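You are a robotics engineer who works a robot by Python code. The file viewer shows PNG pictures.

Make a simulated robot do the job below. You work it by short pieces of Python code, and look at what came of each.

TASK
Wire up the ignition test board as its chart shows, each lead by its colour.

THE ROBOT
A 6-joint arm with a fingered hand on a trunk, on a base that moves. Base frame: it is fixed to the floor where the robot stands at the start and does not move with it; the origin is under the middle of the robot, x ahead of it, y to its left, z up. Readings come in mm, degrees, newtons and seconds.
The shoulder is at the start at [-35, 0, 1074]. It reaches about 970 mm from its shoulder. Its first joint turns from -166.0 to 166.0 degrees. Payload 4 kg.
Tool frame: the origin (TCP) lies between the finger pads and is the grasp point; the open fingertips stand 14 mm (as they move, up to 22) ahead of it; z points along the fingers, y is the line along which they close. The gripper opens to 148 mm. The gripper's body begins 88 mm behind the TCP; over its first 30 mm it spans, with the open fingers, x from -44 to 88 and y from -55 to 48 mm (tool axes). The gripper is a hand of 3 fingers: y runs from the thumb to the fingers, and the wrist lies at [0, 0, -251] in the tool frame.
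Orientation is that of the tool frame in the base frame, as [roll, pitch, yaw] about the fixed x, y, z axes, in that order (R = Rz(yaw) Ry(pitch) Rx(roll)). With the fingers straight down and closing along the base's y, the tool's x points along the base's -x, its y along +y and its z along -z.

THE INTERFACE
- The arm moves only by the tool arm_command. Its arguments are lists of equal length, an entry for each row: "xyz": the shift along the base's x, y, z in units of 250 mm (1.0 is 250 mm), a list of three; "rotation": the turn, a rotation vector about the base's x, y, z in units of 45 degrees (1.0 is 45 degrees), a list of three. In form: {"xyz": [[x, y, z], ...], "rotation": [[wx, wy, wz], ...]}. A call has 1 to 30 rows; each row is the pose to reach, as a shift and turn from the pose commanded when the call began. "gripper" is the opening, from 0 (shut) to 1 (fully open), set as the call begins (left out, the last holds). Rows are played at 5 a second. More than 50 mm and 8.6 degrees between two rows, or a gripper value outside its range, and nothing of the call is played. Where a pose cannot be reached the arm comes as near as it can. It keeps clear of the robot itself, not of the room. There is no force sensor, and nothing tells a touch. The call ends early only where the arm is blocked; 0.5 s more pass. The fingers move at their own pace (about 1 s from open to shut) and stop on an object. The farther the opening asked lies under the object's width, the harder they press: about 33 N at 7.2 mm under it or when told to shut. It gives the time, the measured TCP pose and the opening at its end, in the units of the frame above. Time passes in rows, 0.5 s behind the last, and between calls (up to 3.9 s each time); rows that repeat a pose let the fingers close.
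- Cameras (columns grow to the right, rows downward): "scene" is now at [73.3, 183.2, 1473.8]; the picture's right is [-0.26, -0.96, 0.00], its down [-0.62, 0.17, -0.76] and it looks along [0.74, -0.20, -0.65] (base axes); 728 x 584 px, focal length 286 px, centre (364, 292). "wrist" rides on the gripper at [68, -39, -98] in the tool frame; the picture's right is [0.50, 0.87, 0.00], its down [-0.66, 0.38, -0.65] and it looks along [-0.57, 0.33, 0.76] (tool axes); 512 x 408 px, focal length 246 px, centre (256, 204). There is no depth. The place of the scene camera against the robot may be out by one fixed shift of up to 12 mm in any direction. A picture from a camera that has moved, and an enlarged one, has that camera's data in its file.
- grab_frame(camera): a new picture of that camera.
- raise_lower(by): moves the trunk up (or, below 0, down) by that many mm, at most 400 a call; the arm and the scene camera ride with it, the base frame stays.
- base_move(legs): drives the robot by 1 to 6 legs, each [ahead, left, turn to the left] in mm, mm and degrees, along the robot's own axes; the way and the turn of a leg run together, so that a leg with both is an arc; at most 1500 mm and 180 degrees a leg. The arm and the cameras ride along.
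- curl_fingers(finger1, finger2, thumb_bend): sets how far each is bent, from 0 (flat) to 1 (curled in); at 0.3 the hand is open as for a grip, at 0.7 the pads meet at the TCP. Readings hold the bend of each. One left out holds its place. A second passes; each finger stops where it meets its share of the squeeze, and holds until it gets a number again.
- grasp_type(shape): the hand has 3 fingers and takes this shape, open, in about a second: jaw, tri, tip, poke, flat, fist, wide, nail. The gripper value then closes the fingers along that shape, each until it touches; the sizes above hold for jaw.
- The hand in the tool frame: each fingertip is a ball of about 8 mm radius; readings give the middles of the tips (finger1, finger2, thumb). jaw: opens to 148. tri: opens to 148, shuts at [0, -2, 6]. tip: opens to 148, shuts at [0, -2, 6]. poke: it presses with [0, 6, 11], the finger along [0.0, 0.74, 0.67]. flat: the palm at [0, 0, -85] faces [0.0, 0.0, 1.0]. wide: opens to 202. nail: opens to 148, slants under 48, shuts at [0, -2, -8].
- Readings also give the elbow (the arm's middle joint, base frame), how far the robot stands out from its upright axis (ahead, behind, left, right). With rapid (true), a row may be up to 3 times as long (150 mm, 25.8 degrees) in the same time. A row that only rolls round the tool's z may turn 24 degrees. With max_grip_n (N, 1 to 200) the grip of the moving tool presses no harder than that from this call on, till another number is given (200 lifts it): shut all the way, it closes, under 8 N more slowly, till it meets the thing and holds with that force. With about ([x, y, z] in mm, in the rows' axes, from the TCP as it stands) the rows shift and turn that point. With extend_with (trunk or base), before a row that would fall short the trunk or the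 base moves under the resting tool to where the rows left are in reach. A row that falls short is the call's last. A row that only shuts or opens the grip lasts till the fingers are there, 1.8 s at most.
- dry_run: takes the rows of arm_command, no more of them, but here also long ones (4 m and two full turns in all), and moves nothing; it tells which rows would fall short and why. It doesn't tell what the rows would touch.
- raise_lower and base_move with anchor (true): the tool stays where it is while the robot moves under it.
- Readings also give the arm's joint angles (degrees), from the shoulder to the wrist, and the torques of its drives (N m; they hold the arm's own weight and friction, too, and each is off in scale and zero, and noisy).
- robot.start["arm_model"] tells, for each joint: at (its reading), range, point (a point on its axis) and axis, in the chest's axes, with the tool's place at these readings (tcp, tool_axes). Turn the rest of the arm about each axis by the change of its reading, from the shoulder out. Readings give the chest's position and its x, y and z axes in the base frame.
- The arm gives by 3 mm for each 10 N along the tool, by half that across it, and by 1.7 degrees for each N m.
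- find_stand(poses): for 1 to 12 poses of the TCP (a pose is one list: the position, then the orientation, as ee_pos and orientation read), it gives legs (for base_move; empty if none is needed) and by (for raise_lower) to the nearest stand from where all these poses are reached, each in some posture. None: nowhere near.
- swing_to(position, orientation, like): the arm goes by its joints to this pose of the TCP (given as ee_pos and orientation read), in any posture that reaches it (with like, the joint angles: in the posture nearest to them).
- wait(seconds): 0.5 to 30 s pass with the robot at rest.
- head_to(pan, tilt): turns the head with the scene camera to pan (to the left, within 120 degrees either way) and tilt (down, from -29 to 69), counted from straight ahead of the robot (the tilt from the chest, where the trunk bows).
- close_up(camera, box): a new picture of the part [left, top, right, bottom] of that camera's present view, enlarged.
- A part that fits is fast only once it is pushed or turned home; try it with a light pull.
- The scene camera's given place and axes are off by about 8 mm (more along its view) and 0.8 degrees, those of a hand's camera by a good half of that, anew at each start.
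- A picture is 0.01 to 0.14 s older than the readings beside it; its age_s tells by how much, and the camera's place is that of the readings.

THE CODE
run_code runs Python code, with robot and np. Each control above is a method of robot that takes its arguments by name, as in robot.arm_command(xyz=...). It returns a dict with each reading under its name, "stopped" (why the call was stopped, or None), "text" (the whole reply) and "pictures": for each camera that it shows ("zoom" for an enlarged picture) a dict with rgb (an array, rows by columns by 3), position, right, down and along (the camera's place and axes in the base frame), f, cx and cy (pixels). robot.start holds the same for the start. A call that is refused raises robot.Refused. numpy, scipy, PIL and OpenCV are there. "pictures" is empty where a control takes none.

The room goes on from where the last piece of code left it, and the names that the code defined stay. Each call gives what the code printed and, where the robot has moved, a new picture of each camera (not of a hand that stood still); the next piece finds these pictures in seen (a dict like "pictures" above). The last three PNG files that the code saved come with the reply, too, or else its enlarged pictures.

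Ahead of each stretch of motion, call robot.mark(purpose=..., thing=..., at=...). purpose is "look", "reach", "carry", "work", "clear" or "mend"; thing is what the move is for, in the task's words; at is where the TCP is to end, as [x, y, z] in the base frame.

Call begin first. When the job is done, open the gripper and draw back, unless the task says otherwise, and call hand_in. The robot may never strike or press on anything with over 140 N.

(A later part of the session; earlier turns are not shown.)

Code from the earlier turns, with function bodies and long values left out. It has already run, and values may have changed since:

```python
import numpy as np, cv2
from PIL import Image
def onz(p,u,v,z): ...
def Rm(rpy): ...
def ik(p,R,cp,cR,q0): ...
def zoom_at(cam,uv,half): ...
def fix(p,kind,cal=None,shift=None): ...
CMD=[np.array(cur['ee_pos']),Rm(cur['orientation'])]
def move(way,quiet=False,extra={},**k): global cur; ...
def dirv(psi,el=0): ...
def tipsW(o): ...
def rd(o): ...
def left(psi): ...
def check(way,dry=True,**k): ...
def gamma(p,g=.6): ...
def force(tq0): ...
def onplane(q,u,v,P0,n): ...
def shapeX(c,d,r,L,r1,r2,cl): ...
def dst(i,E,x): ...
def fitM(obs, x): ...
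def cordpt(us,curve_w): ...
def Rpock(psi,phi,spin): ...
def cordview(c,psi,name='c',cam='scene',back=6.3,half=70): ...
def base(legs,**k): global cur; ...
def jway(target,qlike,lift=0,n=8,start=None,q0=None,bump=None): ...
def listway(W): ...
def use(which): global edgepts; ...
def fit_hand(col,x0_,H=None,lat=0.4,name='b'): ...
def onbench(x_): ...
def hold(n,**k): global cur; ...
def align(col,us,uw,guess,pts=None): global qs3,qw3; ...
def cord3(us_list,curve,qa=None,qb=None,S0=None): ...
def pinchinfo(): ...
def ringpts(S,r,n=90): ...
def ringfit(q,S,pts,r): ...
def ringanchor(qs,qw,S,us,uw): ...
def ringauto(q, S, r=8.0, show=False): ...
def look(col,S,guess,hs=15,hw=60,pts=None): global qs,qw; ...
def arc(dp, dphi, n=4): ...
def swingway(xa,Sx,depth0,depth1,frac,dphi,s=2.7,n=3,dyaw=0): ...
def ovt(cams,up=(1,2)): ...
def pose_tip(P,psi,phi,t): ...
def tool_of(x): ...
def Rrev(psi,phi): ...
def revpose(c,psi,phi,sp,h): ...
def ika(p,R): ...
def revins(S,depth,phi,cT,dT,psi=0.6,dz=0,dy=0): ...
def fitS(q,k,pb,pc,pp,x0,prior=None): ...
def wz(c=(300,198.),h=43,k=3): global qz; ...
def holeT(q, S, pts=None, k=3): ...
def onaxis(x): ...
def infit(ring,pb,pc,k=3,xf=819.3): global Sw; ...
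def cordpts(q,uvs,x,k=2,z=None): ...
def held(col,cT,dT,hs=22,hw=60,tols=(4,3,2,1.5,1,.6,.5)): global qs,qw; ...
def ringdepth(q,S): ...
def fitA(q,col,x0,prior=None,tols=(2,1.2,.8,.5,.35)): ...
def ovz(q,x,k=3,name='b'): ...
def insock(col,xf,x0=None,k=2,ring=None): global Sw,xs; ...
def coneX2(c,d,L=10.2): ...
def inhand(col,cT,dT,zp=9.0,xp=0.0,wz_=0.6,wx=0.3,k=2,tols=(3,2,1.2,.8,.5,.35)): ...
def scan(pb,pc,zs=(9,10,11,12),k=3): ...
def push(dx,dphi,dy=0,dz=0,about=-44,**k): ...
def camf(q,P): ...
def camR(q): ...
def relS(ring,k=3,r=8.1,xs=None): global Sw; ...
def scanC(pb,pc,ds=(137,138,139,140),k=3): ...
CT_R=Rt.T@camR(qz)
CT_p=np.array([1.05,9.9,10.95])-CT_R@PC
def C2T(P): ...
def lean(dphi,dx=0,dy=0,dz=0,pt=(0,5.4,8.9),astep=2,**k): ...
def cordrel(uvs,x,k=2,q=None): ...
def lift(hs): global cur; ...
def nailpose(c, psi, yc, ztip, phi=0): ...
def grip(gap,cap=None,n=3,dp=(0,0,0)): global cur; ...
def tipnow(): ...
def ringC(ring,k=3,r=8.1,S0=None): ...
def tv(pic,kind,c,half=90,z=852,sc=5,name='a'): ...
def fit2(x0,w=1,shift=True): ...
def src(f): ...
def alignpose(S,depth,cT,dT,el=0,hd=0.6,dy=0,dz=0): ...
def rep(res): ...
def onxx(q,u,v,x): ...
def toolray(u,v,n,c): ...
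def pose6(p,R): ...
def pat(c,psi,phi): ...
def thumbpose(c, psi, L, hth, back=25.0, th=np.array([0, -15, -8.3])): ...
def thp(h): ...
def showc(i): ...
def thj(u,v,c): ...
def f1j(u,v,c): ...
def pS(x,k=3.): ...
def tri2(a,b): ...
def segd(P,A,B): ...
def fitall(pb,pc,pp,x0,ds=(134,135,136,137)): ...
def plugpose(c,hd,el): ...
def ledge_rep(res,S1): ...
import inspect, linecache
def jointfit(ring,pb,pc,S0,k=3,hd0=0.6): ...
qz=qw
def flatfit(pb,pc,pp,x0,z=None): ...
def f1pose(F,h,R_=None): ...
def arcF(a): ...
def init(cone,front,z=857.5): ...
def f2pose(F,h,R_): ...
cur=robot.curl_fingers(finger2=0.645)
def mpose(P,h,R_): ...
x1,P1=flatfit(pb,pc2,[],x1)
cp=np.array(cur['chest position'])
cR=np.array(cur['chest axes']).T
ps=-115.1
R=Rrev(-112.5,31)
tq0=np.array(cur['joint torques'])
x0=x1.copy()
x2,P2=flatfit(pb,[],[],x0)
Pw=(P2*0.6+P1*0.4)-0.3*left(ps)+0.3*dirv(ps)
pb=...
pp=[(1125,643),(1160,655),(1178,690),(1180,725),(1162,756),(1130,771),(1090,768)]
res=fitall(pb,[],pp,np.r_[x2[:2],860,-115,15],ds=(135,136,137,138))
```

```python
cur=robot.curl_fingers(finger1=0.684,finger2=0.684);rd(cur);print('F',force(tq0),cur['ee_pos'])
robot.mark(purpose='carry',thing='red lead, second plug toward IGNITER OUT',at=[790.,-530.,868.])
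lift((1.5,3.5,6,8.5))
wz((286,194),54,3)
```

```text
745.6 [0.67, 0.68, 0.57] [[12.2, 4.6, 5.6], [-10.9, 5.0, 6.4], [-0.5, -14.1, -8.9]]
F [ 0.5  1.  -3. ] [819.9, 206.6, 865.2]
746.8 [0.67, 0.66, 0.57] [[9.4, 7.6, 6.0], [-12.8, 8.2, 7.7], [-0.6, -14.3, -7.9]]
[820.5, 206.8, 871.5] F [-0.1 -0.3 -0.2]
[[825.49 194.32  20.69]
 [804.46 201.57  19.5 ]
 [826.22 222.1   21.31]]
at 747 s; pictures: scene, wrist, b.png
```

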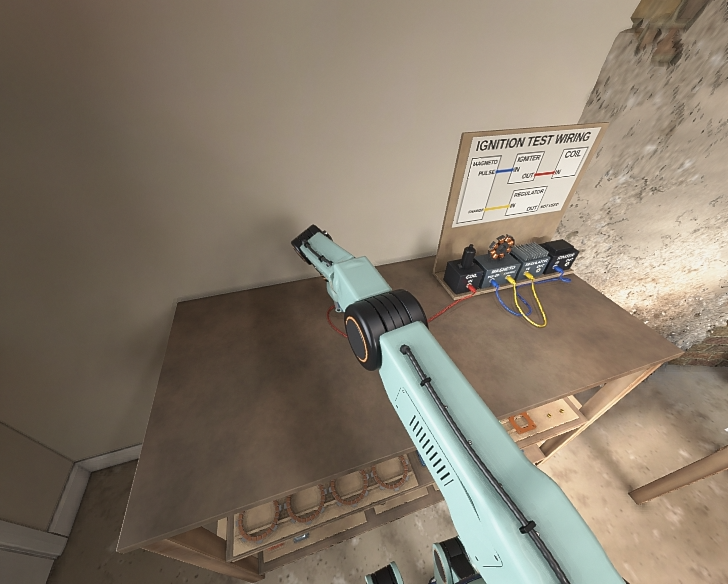

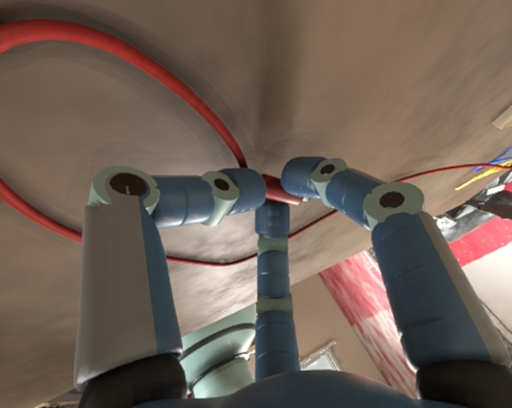

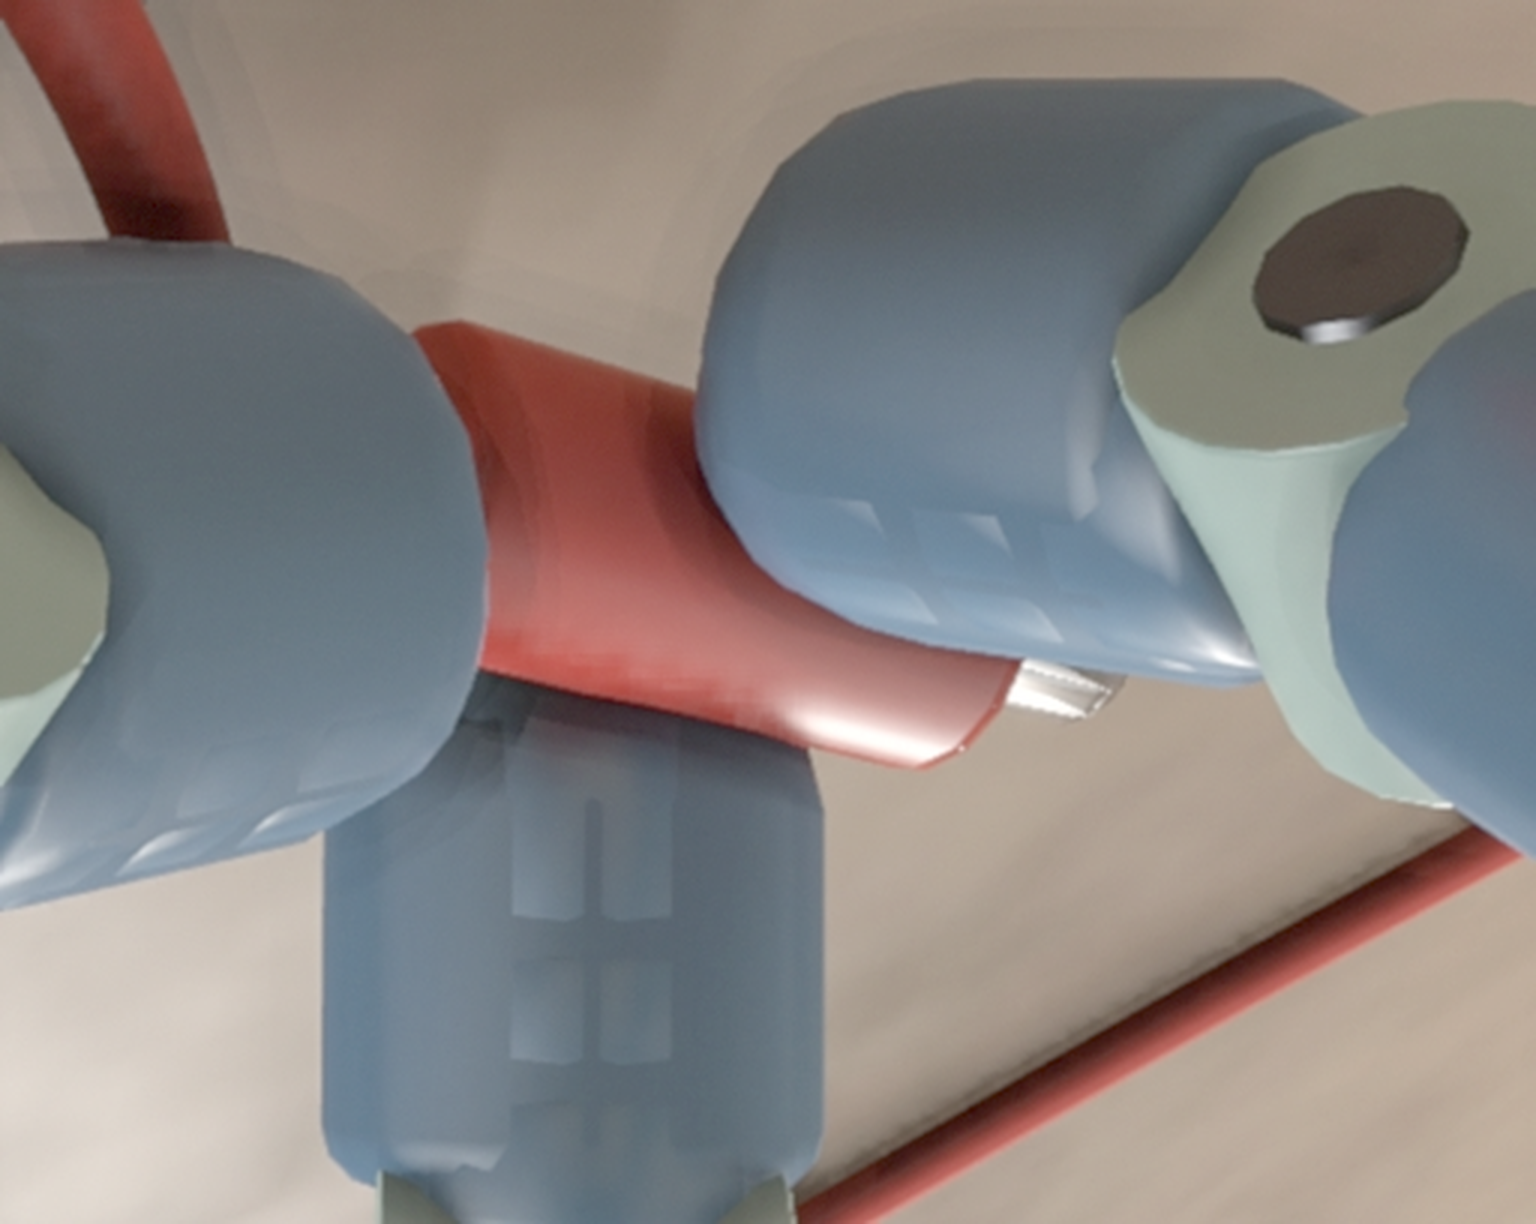

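```python
pb=[(418,333),(438,323),(462,321),(530,342),(610,367),(685,389),(1018,668),(1000,706),(968,745),(925,769),(890,766),(800,745),(700,721),(600,697),(500,673)]
pp=[(1122,685),(1102,712),(1075,724),(1030,713)]
res=fitall(pb,[],pp,np.r_[817,199,867,-115,15],ds=(135,136,137,138))
for r_ in res[:2]:
  T=C2T(r_[:3]);dT_=CT_R@(camR(qz).T@dirv(r_[3],r_[4]))
  for i in range(3):
    v=np.array(cur['fingertips'][i])+[1.3,0,0]-T;s_=v@dT_;print(i,s_.round(1),(v-s_*dT_).round(1))
qs=fix(zoom_at('scene',np.array([535,285.]),48),'scene');Image.fromarray(gamma(qs)).resize((1456,1168),Image.LANCZOS).save('a.png')
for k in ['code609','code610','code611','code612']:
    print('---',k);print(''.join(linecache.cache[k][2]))
```

```text
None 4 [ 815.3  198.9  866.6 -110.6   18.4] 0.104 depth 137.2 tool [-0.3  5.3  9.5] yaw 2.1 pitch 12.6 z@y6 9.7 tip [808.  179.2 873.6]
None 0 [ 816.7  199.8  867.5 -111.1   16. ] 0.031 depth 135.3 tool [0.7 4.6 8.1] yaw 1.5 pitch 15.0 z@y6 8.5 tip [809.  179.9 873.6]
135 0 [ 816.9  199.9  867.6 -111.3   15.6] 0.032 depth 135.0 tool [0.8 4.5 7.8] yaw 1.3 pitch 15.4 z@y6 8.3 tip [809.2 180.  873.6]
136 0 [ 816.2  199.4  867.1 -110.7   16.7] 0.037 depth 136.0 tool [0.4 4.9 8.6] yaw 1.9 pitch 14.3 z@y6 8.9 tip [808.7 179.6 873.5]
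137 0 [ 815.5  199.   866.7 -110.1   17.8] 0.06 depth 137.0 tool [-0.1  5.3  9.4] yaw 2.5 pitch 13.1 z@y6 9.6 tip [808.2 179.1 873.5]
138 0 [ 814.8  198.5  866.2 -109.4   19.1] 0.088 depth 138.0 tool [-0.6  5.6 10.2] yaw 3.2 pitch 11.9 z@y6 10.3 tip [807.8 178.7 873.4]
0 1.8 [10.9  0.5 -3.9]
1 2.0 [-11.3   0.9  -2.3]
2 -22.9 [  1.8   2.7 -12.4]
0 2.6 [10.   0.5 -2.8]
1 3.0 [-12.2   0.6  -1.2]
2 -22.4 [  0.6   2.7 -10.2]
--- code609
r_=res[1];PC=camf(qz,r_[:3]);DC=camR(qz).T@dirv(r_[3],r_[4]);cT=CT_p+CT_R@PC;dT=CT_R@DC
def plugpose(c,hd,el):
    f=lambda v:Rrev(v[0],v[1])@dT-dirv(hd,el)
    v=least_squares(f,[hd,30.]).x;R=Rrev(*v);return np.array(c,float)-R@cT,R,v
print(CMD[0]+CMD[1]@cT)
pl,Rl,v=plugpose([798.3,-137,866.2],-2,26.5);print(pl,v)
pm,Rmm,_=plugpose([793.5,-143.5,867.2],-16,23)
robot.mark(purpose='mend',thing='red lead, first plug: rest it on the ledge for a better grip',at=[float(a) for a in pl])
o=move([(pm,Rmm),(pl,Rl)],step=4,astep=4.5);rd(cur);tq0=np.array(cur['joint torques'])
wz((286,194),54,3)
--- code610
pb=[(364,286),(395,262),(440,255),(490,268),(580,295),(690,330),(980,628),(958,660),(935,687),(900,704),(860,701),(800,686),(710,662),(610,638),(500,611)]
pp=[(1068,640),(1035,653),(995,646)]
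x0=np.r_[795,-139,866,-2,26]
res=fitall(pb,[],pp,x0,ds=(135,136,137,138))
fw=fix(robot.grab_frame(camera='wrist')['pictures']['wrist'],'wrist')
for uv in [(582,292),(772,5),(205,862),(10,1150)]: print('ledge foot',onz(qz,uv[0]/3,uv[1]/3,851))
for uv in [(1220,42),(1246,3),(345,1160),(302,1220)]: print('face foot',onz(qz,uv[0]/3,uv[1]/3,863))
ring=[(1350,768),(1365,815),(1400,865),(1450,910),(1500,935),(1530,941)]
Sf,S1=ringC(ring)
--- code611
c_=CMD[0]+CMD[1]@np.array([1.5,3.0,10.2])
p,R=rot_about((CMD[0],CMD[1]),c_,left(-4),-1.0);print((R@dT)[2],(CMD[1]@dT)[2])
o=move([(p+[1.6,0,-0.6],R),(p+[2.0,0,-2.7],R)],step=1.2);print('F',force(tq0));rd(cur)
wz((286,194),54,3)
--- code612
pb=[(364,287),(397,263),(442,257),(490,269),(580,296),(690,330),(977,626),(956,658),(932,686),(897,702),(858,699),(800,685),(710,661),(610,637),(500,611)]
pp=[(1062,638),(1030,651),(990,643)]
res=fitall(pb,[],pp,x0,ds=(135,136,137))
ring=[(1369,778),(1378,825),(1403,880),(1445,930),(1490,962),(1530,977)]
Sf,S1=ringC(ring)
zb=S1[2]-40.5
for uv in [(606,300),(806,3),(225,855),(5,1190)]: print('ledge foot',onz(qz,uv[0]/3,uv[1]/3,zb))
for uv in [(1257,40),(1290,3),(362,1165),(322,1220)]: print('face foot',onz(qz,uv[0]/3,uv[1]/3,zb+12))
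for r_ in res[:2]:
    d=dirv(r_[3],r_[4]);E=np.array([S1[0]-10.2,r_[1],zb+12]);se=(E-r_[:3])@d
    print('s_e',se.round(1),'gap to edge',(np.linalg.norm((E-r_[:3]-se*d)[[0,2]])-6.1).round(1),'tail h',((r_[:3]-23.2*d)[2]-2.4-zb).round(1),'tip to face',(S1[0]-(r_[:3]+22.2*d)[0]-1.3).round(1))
at 747 s; pictures: a.png
```

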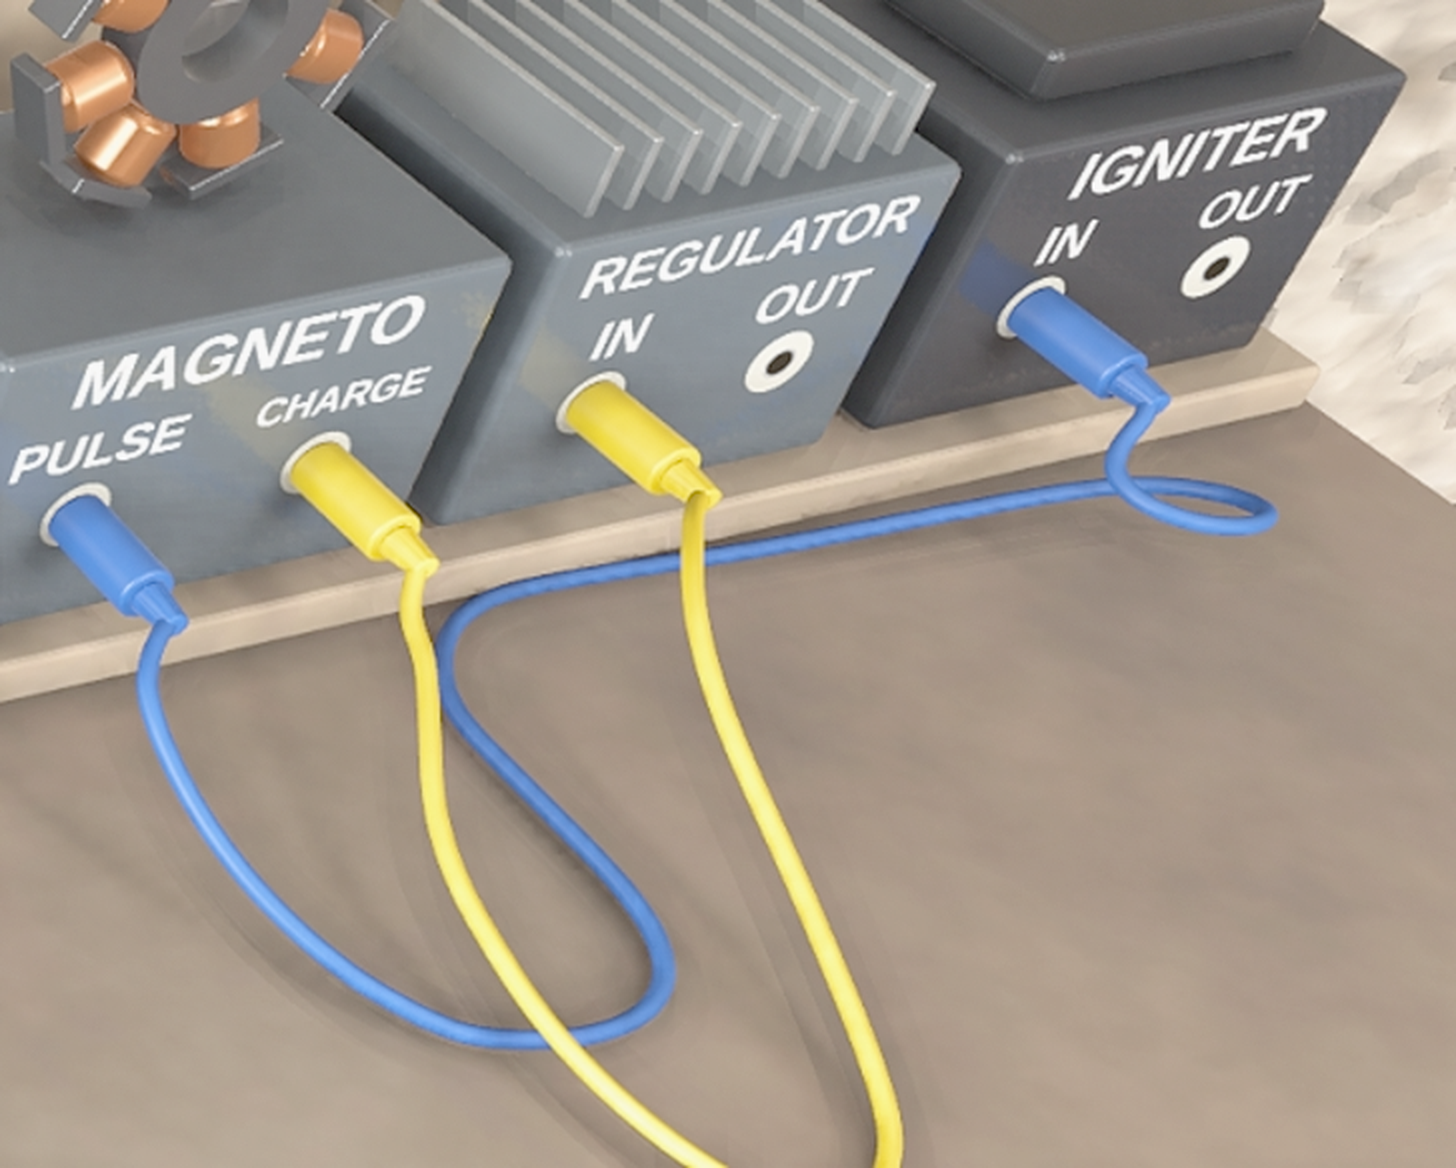

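```python
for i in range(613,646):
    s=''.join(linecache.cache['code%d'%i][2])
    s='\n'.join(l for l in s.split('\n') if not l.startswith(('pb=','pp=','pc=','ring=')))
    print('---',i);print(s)
for nm,uv,z in (('loop right',(1276,515),860),('loop far',(1200,484),853),('ledge corner foot',(1307,400),851),('ign corner',(1247,347),863),('blue along',(900,520),853)):
    print(nm,onz(qs,uv[0]/2,uv[1]/2,z))
qs3=fix(zoom_at('scene',np.array([458,280.]),30),'scene');Image.fromarray(gamma(qs3)).resize((1456,1168),Image.LANCZOS).save('a.png')
```

```text
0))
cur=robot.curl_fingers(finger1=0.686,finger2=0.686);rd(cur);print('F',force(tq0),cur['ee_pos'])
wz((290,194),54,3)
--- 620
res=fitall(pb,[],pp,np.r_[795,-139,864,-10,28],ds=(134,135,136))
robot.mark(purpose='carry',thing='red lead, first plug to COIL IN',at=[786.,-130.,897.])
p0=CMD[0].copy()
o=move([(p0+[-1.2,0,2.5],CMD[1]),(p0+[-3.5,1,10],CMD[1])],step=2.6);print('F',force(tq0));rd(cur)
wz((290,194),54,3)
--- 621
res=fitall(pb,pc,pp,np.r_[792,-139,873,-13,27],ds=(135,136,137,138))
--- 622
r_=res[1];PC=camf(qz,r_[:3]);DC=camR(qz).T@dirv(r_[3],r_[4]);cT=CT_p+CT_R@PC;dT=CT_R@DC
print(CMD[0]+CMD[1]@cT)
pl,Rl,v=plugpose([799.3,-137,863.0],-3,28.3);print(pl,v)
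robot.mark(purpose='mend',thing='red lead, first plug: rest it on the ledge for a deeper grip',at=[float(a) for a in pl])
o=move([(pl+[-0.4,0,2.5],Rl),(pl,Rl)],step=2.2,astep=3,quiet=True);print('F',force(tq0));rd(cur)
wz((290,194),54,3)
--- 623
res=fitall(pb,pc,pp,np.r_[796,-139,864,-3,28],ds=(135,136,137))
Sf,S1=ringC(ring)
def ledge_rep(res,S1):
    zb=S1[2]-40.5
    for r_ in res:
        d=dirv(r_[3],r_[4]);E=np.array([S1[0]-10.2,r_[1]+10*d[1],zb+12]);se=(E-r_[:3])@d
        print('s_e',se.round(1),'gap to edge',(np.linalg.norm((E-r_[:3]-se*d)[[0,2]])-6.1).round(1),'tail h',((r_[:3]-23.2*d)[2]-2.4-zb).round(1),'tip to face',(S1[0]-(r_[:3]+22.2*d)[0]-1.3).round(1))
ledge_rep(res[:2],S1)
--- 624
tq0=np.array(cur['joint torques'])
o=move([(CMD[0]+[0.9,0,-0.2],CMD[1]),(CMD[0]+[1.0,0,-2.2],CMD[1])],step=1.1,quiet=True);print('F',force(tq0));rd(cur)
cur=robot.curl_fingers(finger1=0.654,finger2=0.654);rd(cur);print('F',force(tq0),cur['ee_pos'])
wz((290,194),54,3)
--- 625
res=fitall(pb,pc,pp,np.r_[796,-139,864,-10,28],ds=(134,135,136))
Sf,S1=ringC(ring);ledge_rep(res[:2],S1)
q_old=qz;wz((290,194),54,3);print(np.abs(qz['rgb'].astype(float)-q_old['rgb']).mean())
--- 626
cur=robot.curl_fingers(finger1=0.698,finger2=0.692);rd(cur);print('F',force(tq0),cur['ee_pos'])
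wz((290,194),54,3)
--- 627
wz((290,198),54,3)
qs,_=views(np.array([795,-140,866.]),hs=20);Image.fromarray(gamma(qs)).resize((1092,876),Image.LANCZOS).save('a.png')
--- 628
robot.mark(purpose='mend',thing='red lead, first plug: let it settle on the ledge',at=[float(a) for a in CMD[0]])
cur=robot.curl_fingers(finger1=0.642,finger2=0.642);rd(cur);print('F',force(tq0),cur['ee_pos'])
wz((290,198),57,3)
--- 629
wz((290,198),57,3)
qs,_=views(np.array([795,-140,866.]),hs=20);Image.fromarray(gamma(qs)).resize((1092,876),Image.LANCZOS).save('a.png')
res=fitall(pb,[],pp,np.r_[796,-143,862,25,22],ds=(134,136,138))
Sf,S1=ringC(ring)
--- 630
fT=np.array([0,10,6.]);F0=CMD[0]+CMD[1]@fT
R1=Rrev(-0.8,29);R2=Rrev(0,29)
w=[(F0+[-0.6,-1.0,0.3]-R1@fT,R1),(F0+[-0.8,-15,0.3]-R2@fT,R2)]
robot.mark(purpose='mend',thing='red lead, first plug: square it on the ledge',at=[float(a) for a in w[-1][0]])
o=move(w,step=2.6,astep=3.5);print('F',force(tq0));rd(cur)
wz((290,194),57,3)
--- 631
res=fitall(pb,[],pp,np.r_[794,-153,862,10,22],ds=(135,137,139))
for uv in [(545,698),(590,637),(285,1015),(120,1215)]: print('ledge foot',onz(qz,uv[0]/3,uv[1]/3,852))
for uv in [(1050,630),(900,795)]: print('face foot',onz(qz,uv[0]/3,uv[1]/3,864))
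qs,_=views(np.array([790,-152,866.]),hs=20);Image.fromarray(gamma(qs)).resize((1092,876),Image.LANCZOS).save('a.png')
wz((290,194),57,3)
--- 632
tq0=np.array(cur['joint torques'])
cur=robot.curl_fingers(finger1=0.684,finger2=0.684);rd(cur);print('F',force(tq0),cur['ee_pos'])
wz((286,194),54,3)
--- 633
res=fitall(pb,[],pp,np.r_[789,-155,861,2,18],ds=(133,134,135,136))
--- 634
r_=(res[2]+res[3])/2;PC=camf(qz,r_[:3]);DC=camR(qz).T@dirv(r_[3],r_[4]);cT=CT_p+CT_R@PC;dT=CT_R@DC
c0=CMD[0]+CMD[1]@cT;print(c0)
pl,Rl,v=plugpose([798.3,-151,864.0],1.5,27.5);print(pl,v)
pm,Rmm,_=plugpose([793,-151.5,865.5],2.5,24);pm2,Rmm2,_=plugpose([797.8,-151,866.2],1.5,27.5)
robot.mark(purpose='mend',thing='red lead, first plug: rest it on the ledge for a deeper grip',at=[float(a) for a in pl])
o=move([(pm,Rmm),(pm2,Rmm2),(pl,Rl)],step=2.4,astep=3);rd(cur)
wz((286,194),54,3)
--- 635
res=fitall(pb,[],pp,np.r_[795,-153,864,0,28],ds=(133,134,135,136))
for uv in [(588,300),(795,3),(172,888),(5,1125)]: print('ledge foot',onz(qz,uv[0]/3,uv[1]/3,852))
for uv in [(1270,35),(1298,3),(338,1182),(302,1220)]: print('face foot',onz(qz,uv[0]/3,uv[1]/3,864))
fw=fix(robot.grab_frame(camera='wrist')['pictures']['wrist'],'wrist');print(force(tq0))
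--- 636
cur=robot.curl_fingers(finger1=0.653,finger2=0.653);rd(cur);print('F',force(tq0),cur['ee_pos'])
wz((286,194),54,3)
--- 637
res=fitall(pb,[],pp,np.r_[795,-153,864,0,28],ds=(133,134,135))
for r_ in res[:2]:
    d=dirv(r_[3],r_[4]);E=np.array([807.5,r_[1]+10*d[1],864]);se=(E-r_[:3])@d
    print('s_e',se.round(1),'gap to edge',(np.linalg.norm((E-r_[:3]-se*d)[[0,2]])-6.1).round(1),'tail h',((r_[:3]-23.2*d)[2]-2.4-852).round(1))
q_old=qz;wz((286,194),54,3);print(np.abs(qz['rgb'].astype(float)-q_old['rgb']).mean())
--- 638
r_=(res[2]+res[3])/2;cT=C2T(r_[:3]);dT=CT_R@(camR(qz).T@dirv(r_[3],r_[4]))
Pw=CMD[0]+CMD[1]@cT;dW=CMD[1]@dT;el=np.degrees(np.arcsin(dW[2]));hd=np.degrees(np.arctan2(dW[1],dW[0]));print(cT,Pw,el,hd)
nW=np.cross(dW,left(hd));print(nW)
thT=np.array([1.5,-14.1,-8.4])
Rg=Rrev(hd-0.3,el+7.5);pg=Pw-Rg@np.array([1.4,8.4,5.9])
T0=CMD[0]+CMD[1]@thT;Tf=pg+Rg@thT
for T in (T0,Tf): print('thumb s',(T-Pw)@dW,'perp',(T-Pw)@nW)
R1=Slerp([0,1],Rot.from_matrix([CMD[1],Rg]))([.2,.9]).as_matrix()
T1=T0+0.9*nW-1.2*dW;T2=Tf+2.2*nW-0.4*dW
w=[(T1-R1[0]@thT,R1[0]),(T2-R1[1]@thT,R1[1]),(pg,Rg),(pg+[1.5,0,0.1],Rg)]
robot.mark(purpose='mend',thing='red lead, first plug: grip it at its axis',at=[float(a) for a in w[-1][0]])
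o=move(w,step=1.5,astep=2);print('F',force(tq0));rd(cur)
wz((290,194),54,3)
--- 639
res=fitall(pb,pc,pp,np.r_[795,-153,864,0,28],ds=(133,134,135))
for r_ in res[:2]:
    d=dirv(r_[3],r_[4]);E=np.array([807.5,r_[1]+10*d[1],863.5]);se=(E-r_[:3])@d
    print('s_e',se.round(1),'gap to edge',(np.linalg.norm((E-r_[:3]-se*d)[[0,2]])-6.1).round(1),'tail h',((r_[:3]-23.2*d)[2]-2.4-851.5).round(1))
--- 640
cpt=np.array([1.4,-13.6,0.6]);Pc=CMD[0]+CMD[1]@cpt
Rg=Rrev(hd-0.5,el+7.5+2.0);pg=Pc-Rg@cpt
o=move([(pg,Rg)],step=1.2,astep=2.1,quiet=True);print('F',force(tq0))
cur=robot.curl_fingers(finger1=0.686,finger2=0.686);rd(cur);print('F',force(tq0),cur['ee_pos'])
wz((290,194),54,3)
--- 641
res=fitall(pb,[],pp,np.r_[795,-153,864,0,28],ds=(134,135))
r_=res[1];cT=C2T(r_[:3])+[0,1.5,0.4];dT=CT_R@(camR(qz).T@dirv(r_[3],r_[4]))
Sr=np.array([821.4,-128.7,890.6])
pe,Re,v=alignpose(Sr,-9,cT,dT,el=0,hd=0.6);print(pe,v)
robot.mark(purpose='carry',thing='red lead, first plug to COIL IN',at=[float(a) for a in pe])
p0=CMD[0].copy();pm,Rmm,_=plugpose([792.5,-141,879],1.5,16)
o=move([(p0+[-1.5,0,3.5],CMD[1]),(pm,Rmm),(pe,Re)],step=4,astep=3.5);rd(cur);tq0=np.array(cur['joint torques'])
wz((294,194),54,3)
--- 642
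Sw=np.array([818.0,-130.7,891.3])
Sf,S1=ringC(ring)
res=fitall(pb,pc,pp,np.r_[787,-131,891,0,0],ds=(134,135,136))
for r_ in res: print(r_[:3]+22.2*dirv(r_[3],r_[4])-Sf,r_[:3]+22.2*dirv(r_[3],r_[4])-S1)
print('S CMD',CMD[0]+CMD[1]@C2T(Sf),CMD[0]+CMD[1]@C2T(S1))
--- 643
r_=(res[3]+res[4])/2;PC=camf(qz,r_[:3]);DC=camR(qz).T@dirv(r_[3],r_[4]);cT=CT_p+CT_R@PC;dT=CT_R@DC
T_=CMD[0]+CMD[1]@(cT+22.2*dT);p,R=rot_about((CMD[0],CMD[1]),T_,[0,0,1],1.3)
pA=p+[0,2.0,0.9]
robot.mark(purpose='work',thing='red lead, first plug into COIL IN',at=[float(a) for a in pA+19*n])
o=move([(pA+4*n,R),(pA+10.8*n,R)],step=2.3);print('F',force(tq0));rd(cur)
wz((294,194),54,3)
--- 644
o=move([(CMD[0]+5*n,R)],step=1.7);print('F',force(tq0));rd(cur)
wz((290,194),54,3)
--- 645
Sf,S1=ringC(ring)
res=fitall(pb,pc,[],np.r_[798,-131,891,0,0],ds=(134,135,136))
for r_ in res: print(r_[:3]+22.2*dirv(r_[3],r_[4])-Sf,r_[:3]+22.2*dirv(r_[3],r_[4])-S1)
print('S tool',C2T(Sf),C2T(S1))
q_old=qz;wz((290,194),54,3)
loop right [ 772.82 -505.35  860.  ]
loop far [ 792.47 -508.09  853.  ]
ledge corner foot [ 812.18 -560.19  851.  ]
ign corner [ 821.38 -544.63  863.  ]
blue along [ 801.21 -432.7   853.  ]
at 747 s; pictures: a.png
```

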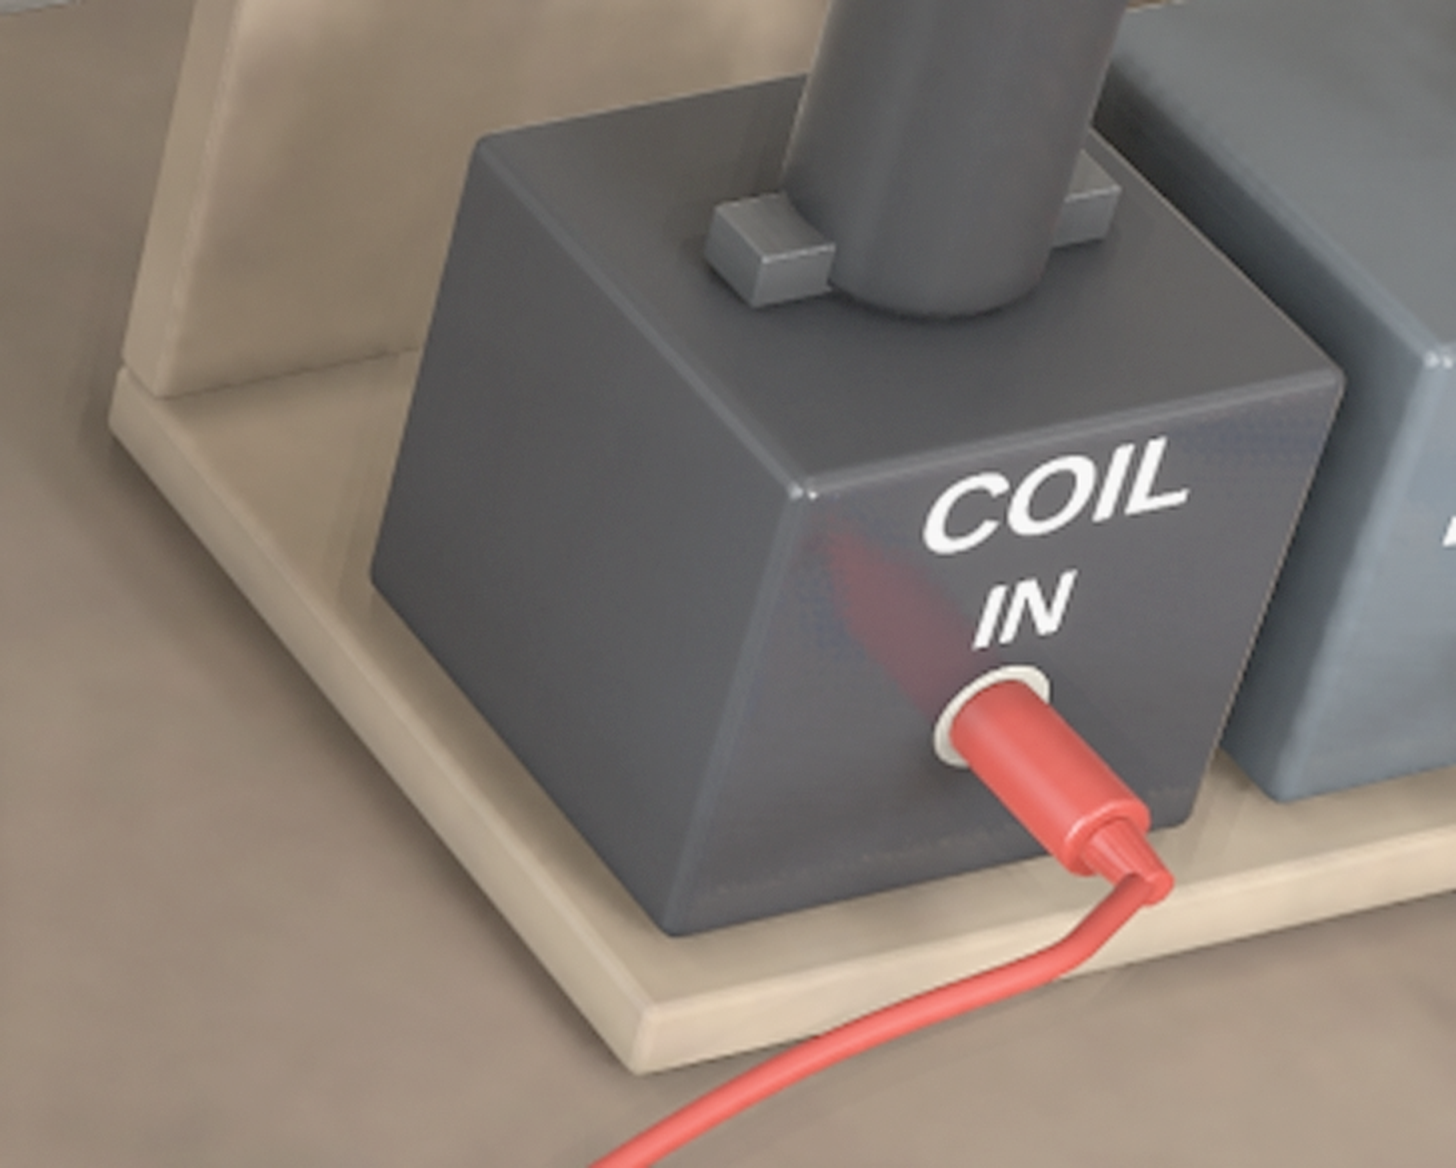

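```python
Sc=onz(qs3,991/2,716/2,891.5);off=np.array([821.3,-128.7,891])-Sc;print(Sc,off)
L={}
for nm,uv,z in (('edge front foot',(637,1075),851),('edge back foot',(110,425),851),('edge front top',(646,1010),863),('edge back top',(122,372),863),('coil front foot',(668,937),863),('coil back foot',(371,577),863),('coil front right foot',(1190,825),863),('front edge',(1456,890),851)):
    L[nm]=onz(qs3,uv[0]/2,uv[1]/2,z)+off;print(nm,L[nm])
r_=(res[1]+res[3])/2;PC=camf(qz,r_[:3]);DC=camR(qz).T@dirv(r_[3],r_[4]);cT=CT_p+CT_R@PC;dT=CT_R@DC;print(cT,dT,CMD[0]+CMD[1]@cT)
for X in (835,850):
    pl,Rl,v=plugpose([X,-68,864],-89.4,27.5);q,e=ik(pl,Rl,cp,cR,np.array([20,55,0,45,-35,70,95.]));print(X,v,q.round(0),e)
```

```text
[ 816.93 -130.82  891.5 ] [ 4.37  2.12 -0.5 ]
edge front foot [810.34 -81.11 850.5 ]
edge back foot [953.27 -79.1  850.5 ]
edge front top [810.2  -79.36 862.5 ]
edge back top [950.48 -77.32 862.5 ]
coil front foot [821.79 -89.38 862.5 ]
coil back foot [898.96 -88.7  862.5 ]
coil front right foot [ 821.83 -167.37  862.5 ]
front edge [ 811.33 -205.07  850.5 ]
[0.51 4.77 8.37] [0.03 0.97 0.25] [820.6  200.56 867.24]
835 [-91.28  42.19] [  8.  57.   0.  52. -46.  64. 105.] 1.2474388967384373e-12
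850 [-91.28  42.19] [  8.  61.   0.  44. -45.  67. 102.] 3.237448139199608e-13
at 747 s; pictures: none, as the robot has not moved
```

```python
ph,Rh,v=plugpose([836,-63.0,867.2],-89.4,27.0);print(v)
DIP=toolray(222,184,[1,0,0],9.5)*[0,1,1];PIP=toolray(130,183,[1,0,0],11)*[0,1,1];print(DIP,PIP)
pl,Rl,_=plugpose([836,-66.3,864],-89.4,27.5)
print('thumb heights at the ledge',[(pl+Rl@t)[2].round(1)-850.5 for t in (np.array([0,-14.3,-7.9]),DIP,PIP)])
w1=plugpose([815,178,872],-106,17)[:2];w2=plugpose([820,70,875],-94,21)[:2];w3=plugpose([834,-35,871],-89.6,26)[:2]
way=[w1,w2,w3,(ph,Rh)]
check(way,step=20,astep=4)
robot.mark(purpose='carry',thing='red lead, second plug: to the ledge for a deeper grip',at=[float(a) for a in pl])
o=move(way,step=20,astep=4);rd(cur);tq0=np.array(cur['joint torques'])
wz((286,194),54,3)
```

```text
[-91.27  41.69]
[  0.   -31.16 -21.94] [  0.   -58.46 -42.44]
thumb heights at the ledge [np.float64(12.799999999999955), np.float64(11.799999999999955), np.float64(8.700000000000045)]
15 rows; first 15 : every row is in reach
q min [ -9.  53.  33. -45.  65. 105.   0.] max [  8.  63.  56. -28.  91. 124.   0.] end [  8.  57.  51. -45.  65. 105.   0.] maxstep 8.379807212846686
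t 750.1 pos [832.4, -55.3, 869.6] err [-3.3  -1.44 -0.68] aerr [ 0.39 -0.01  0.07] 
 q [8.2, 56.4, 0.0, 52.9, -45.3, 64.1, 105.1] tips [[10.2, 7.2, 6.1], [-13.1, 7.6, 7.7], [-0.6, -14.3, -7.9]] [0.68, 0.66, 0.57] base [200.5, 203.5, 0.4] chest [134.4, 204.0, 1079.4]
750.1 [0.68, 0.66, 0.57] [[10.2, 7.2, 6.1], [-13.1, 7.6, 7.7], [-0.6, -14.3, -7.9]]
at 750 s; pictures: scene, wrist, b.png
```

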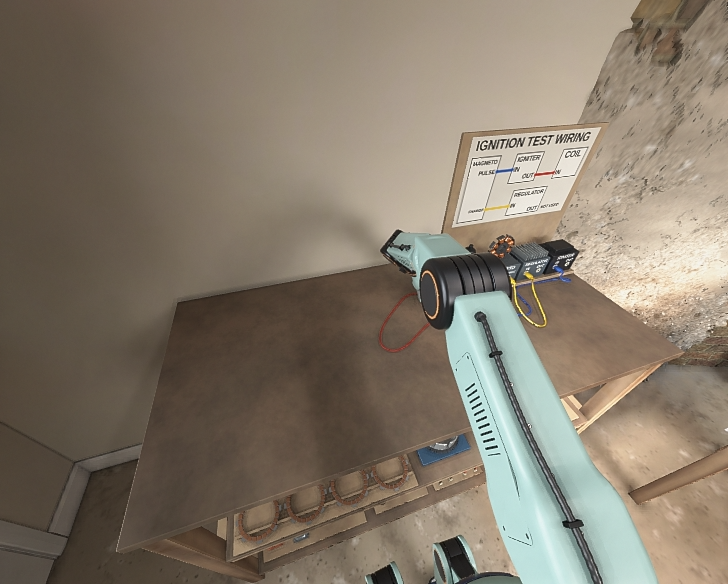

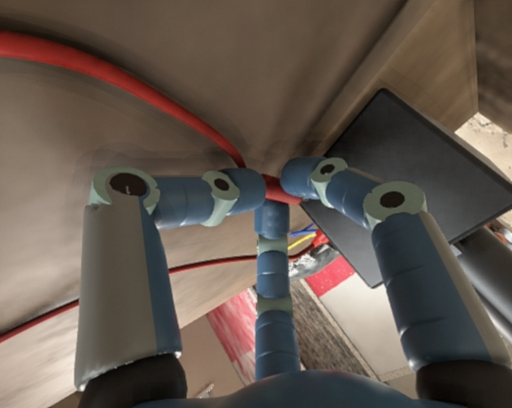

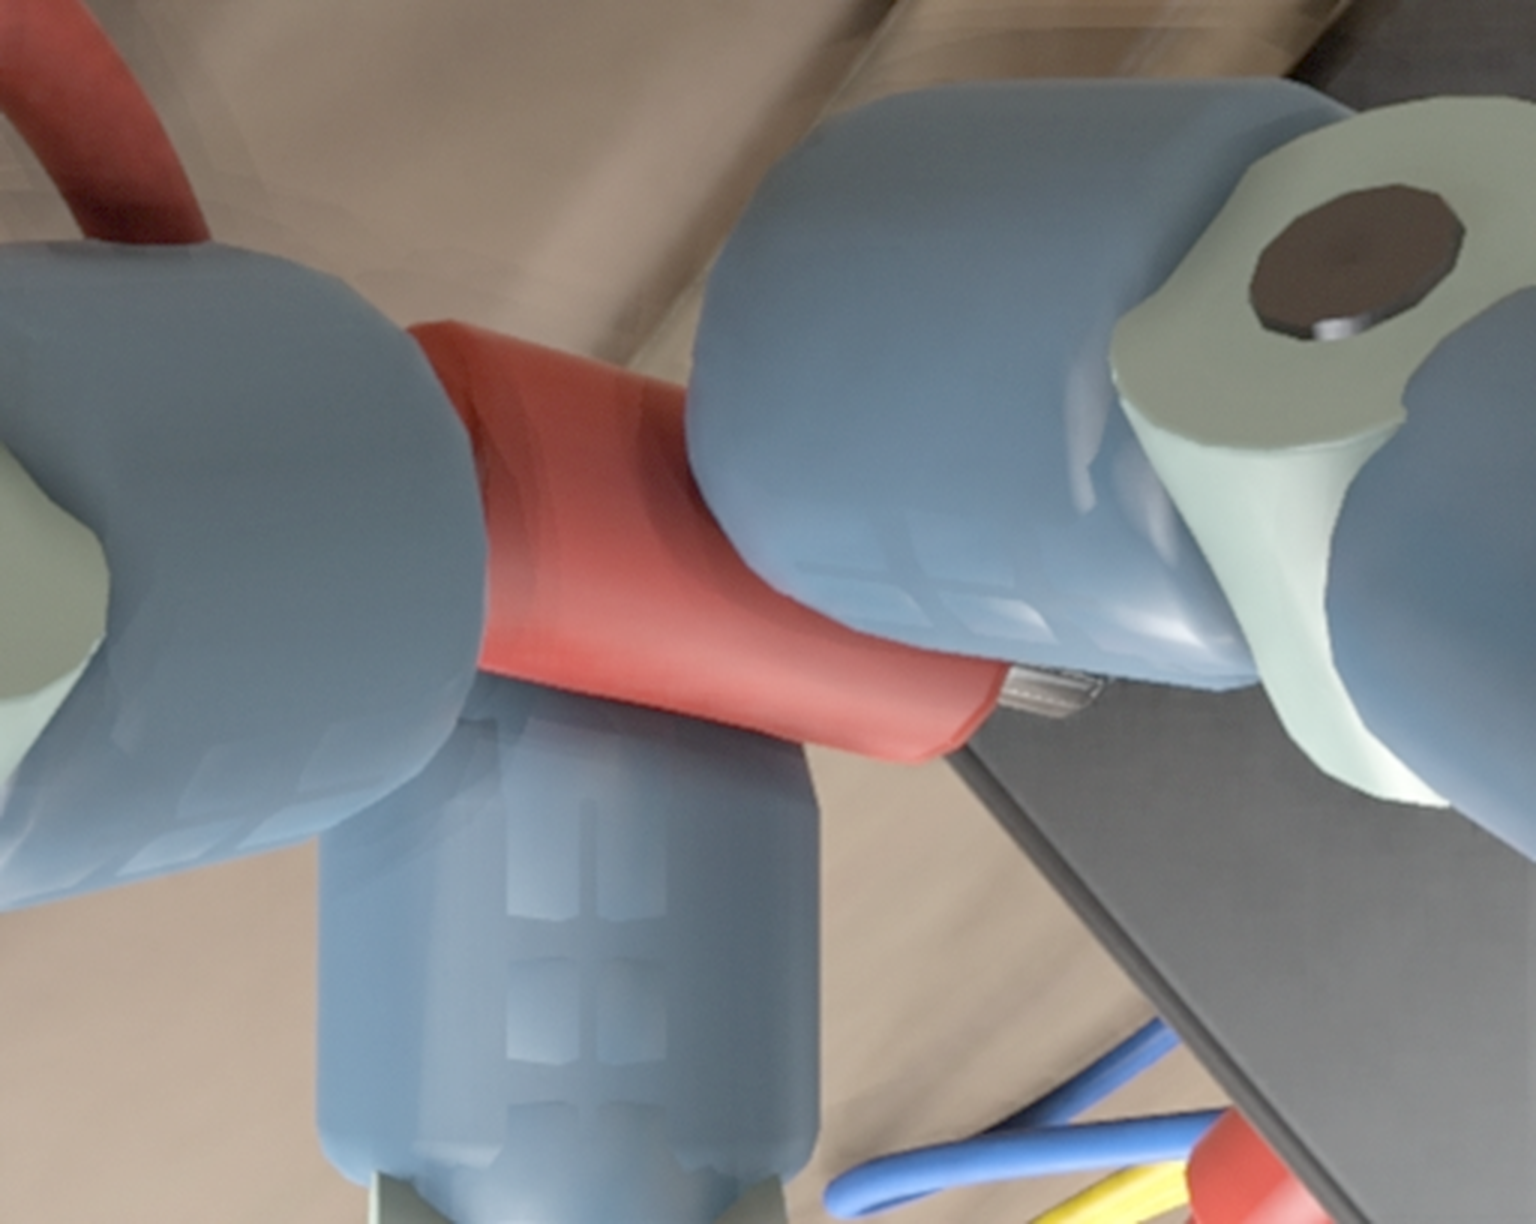

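```python
pb=[(410,328),(428,321),(452,320),(520,340),(600,364),(675,385),(1004,668),(985,710),(955,745),(915,764),(880,761),(800,743),(700,721),(600,697),(500,672)]
pp=[(1103,682),(1088,707),(1060,718),(1020,711)]
x0=np.r_[np.array(cur['ee_pos'])+Rm(cur['orientation'])@cT,-89,27]
res=fitall(pb,[],pp,x0,ds=(135,136,137))
qz_keep=qz
qf=fix(zoom_at('wrist',np.array([384,160.]),128),'wrist');Image.fromarray(gamma(qf)).resize((1536,1224),Image.LANCZOS).save('a.png')
qg=fix(zoom_at('wrist',np.array([384,250.]),128),'wrist');Image.fromarray(gamma(qg)).resize((1536,1224),Image.LANCZOS).save('c.png')
print(force(tq0))
```

```text
None 4 [830.4 -65.2 866.7 -89.7  27.7] 0.128 depth 137.0 tool [-0.3  4.9  9.4] yaw 1.4 pitch 13.8 z@y6 9.7 tip [830.5 -84.8 877. ]
None 0 [831.3 -63.8 867.3 -89.5  26.1] 0.052 depth 135.2 tool [0.6 4.2 8.1] yaw 1.6 pitch 15.4 z@y6 8.6 tip [831.5 -83.7 877. ]
135 0 [831.4 -63.6 867.3 -89.6  25.9] 0.05 depth 135.0 tool [0.7 4.1 7.9] yaw 1.5 pitch 15.6 z@y6 8.4 tip [831.5 -83.6 877. ]
136 0 [830.9 -64.4 867.  -88.9  27. ] 0.055 depth 136.0 tool [0.2 4.5 8.7] yaw 2.1 pitch 14.5 z@y6 9.1 tip [831.3 -84.2 877.1]
137 0 [830.4 -65.2 866.7 -88.2  28.2] 0.073 depth 137.0 tool [-0.2  4.9  9.5] yaw 2.7 pitch 13.3 z@y6 9.8 tip [831.  -84.8 877.1]
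[0. 0. 0.]
at 750 s; pictures: a.png, c.png
```

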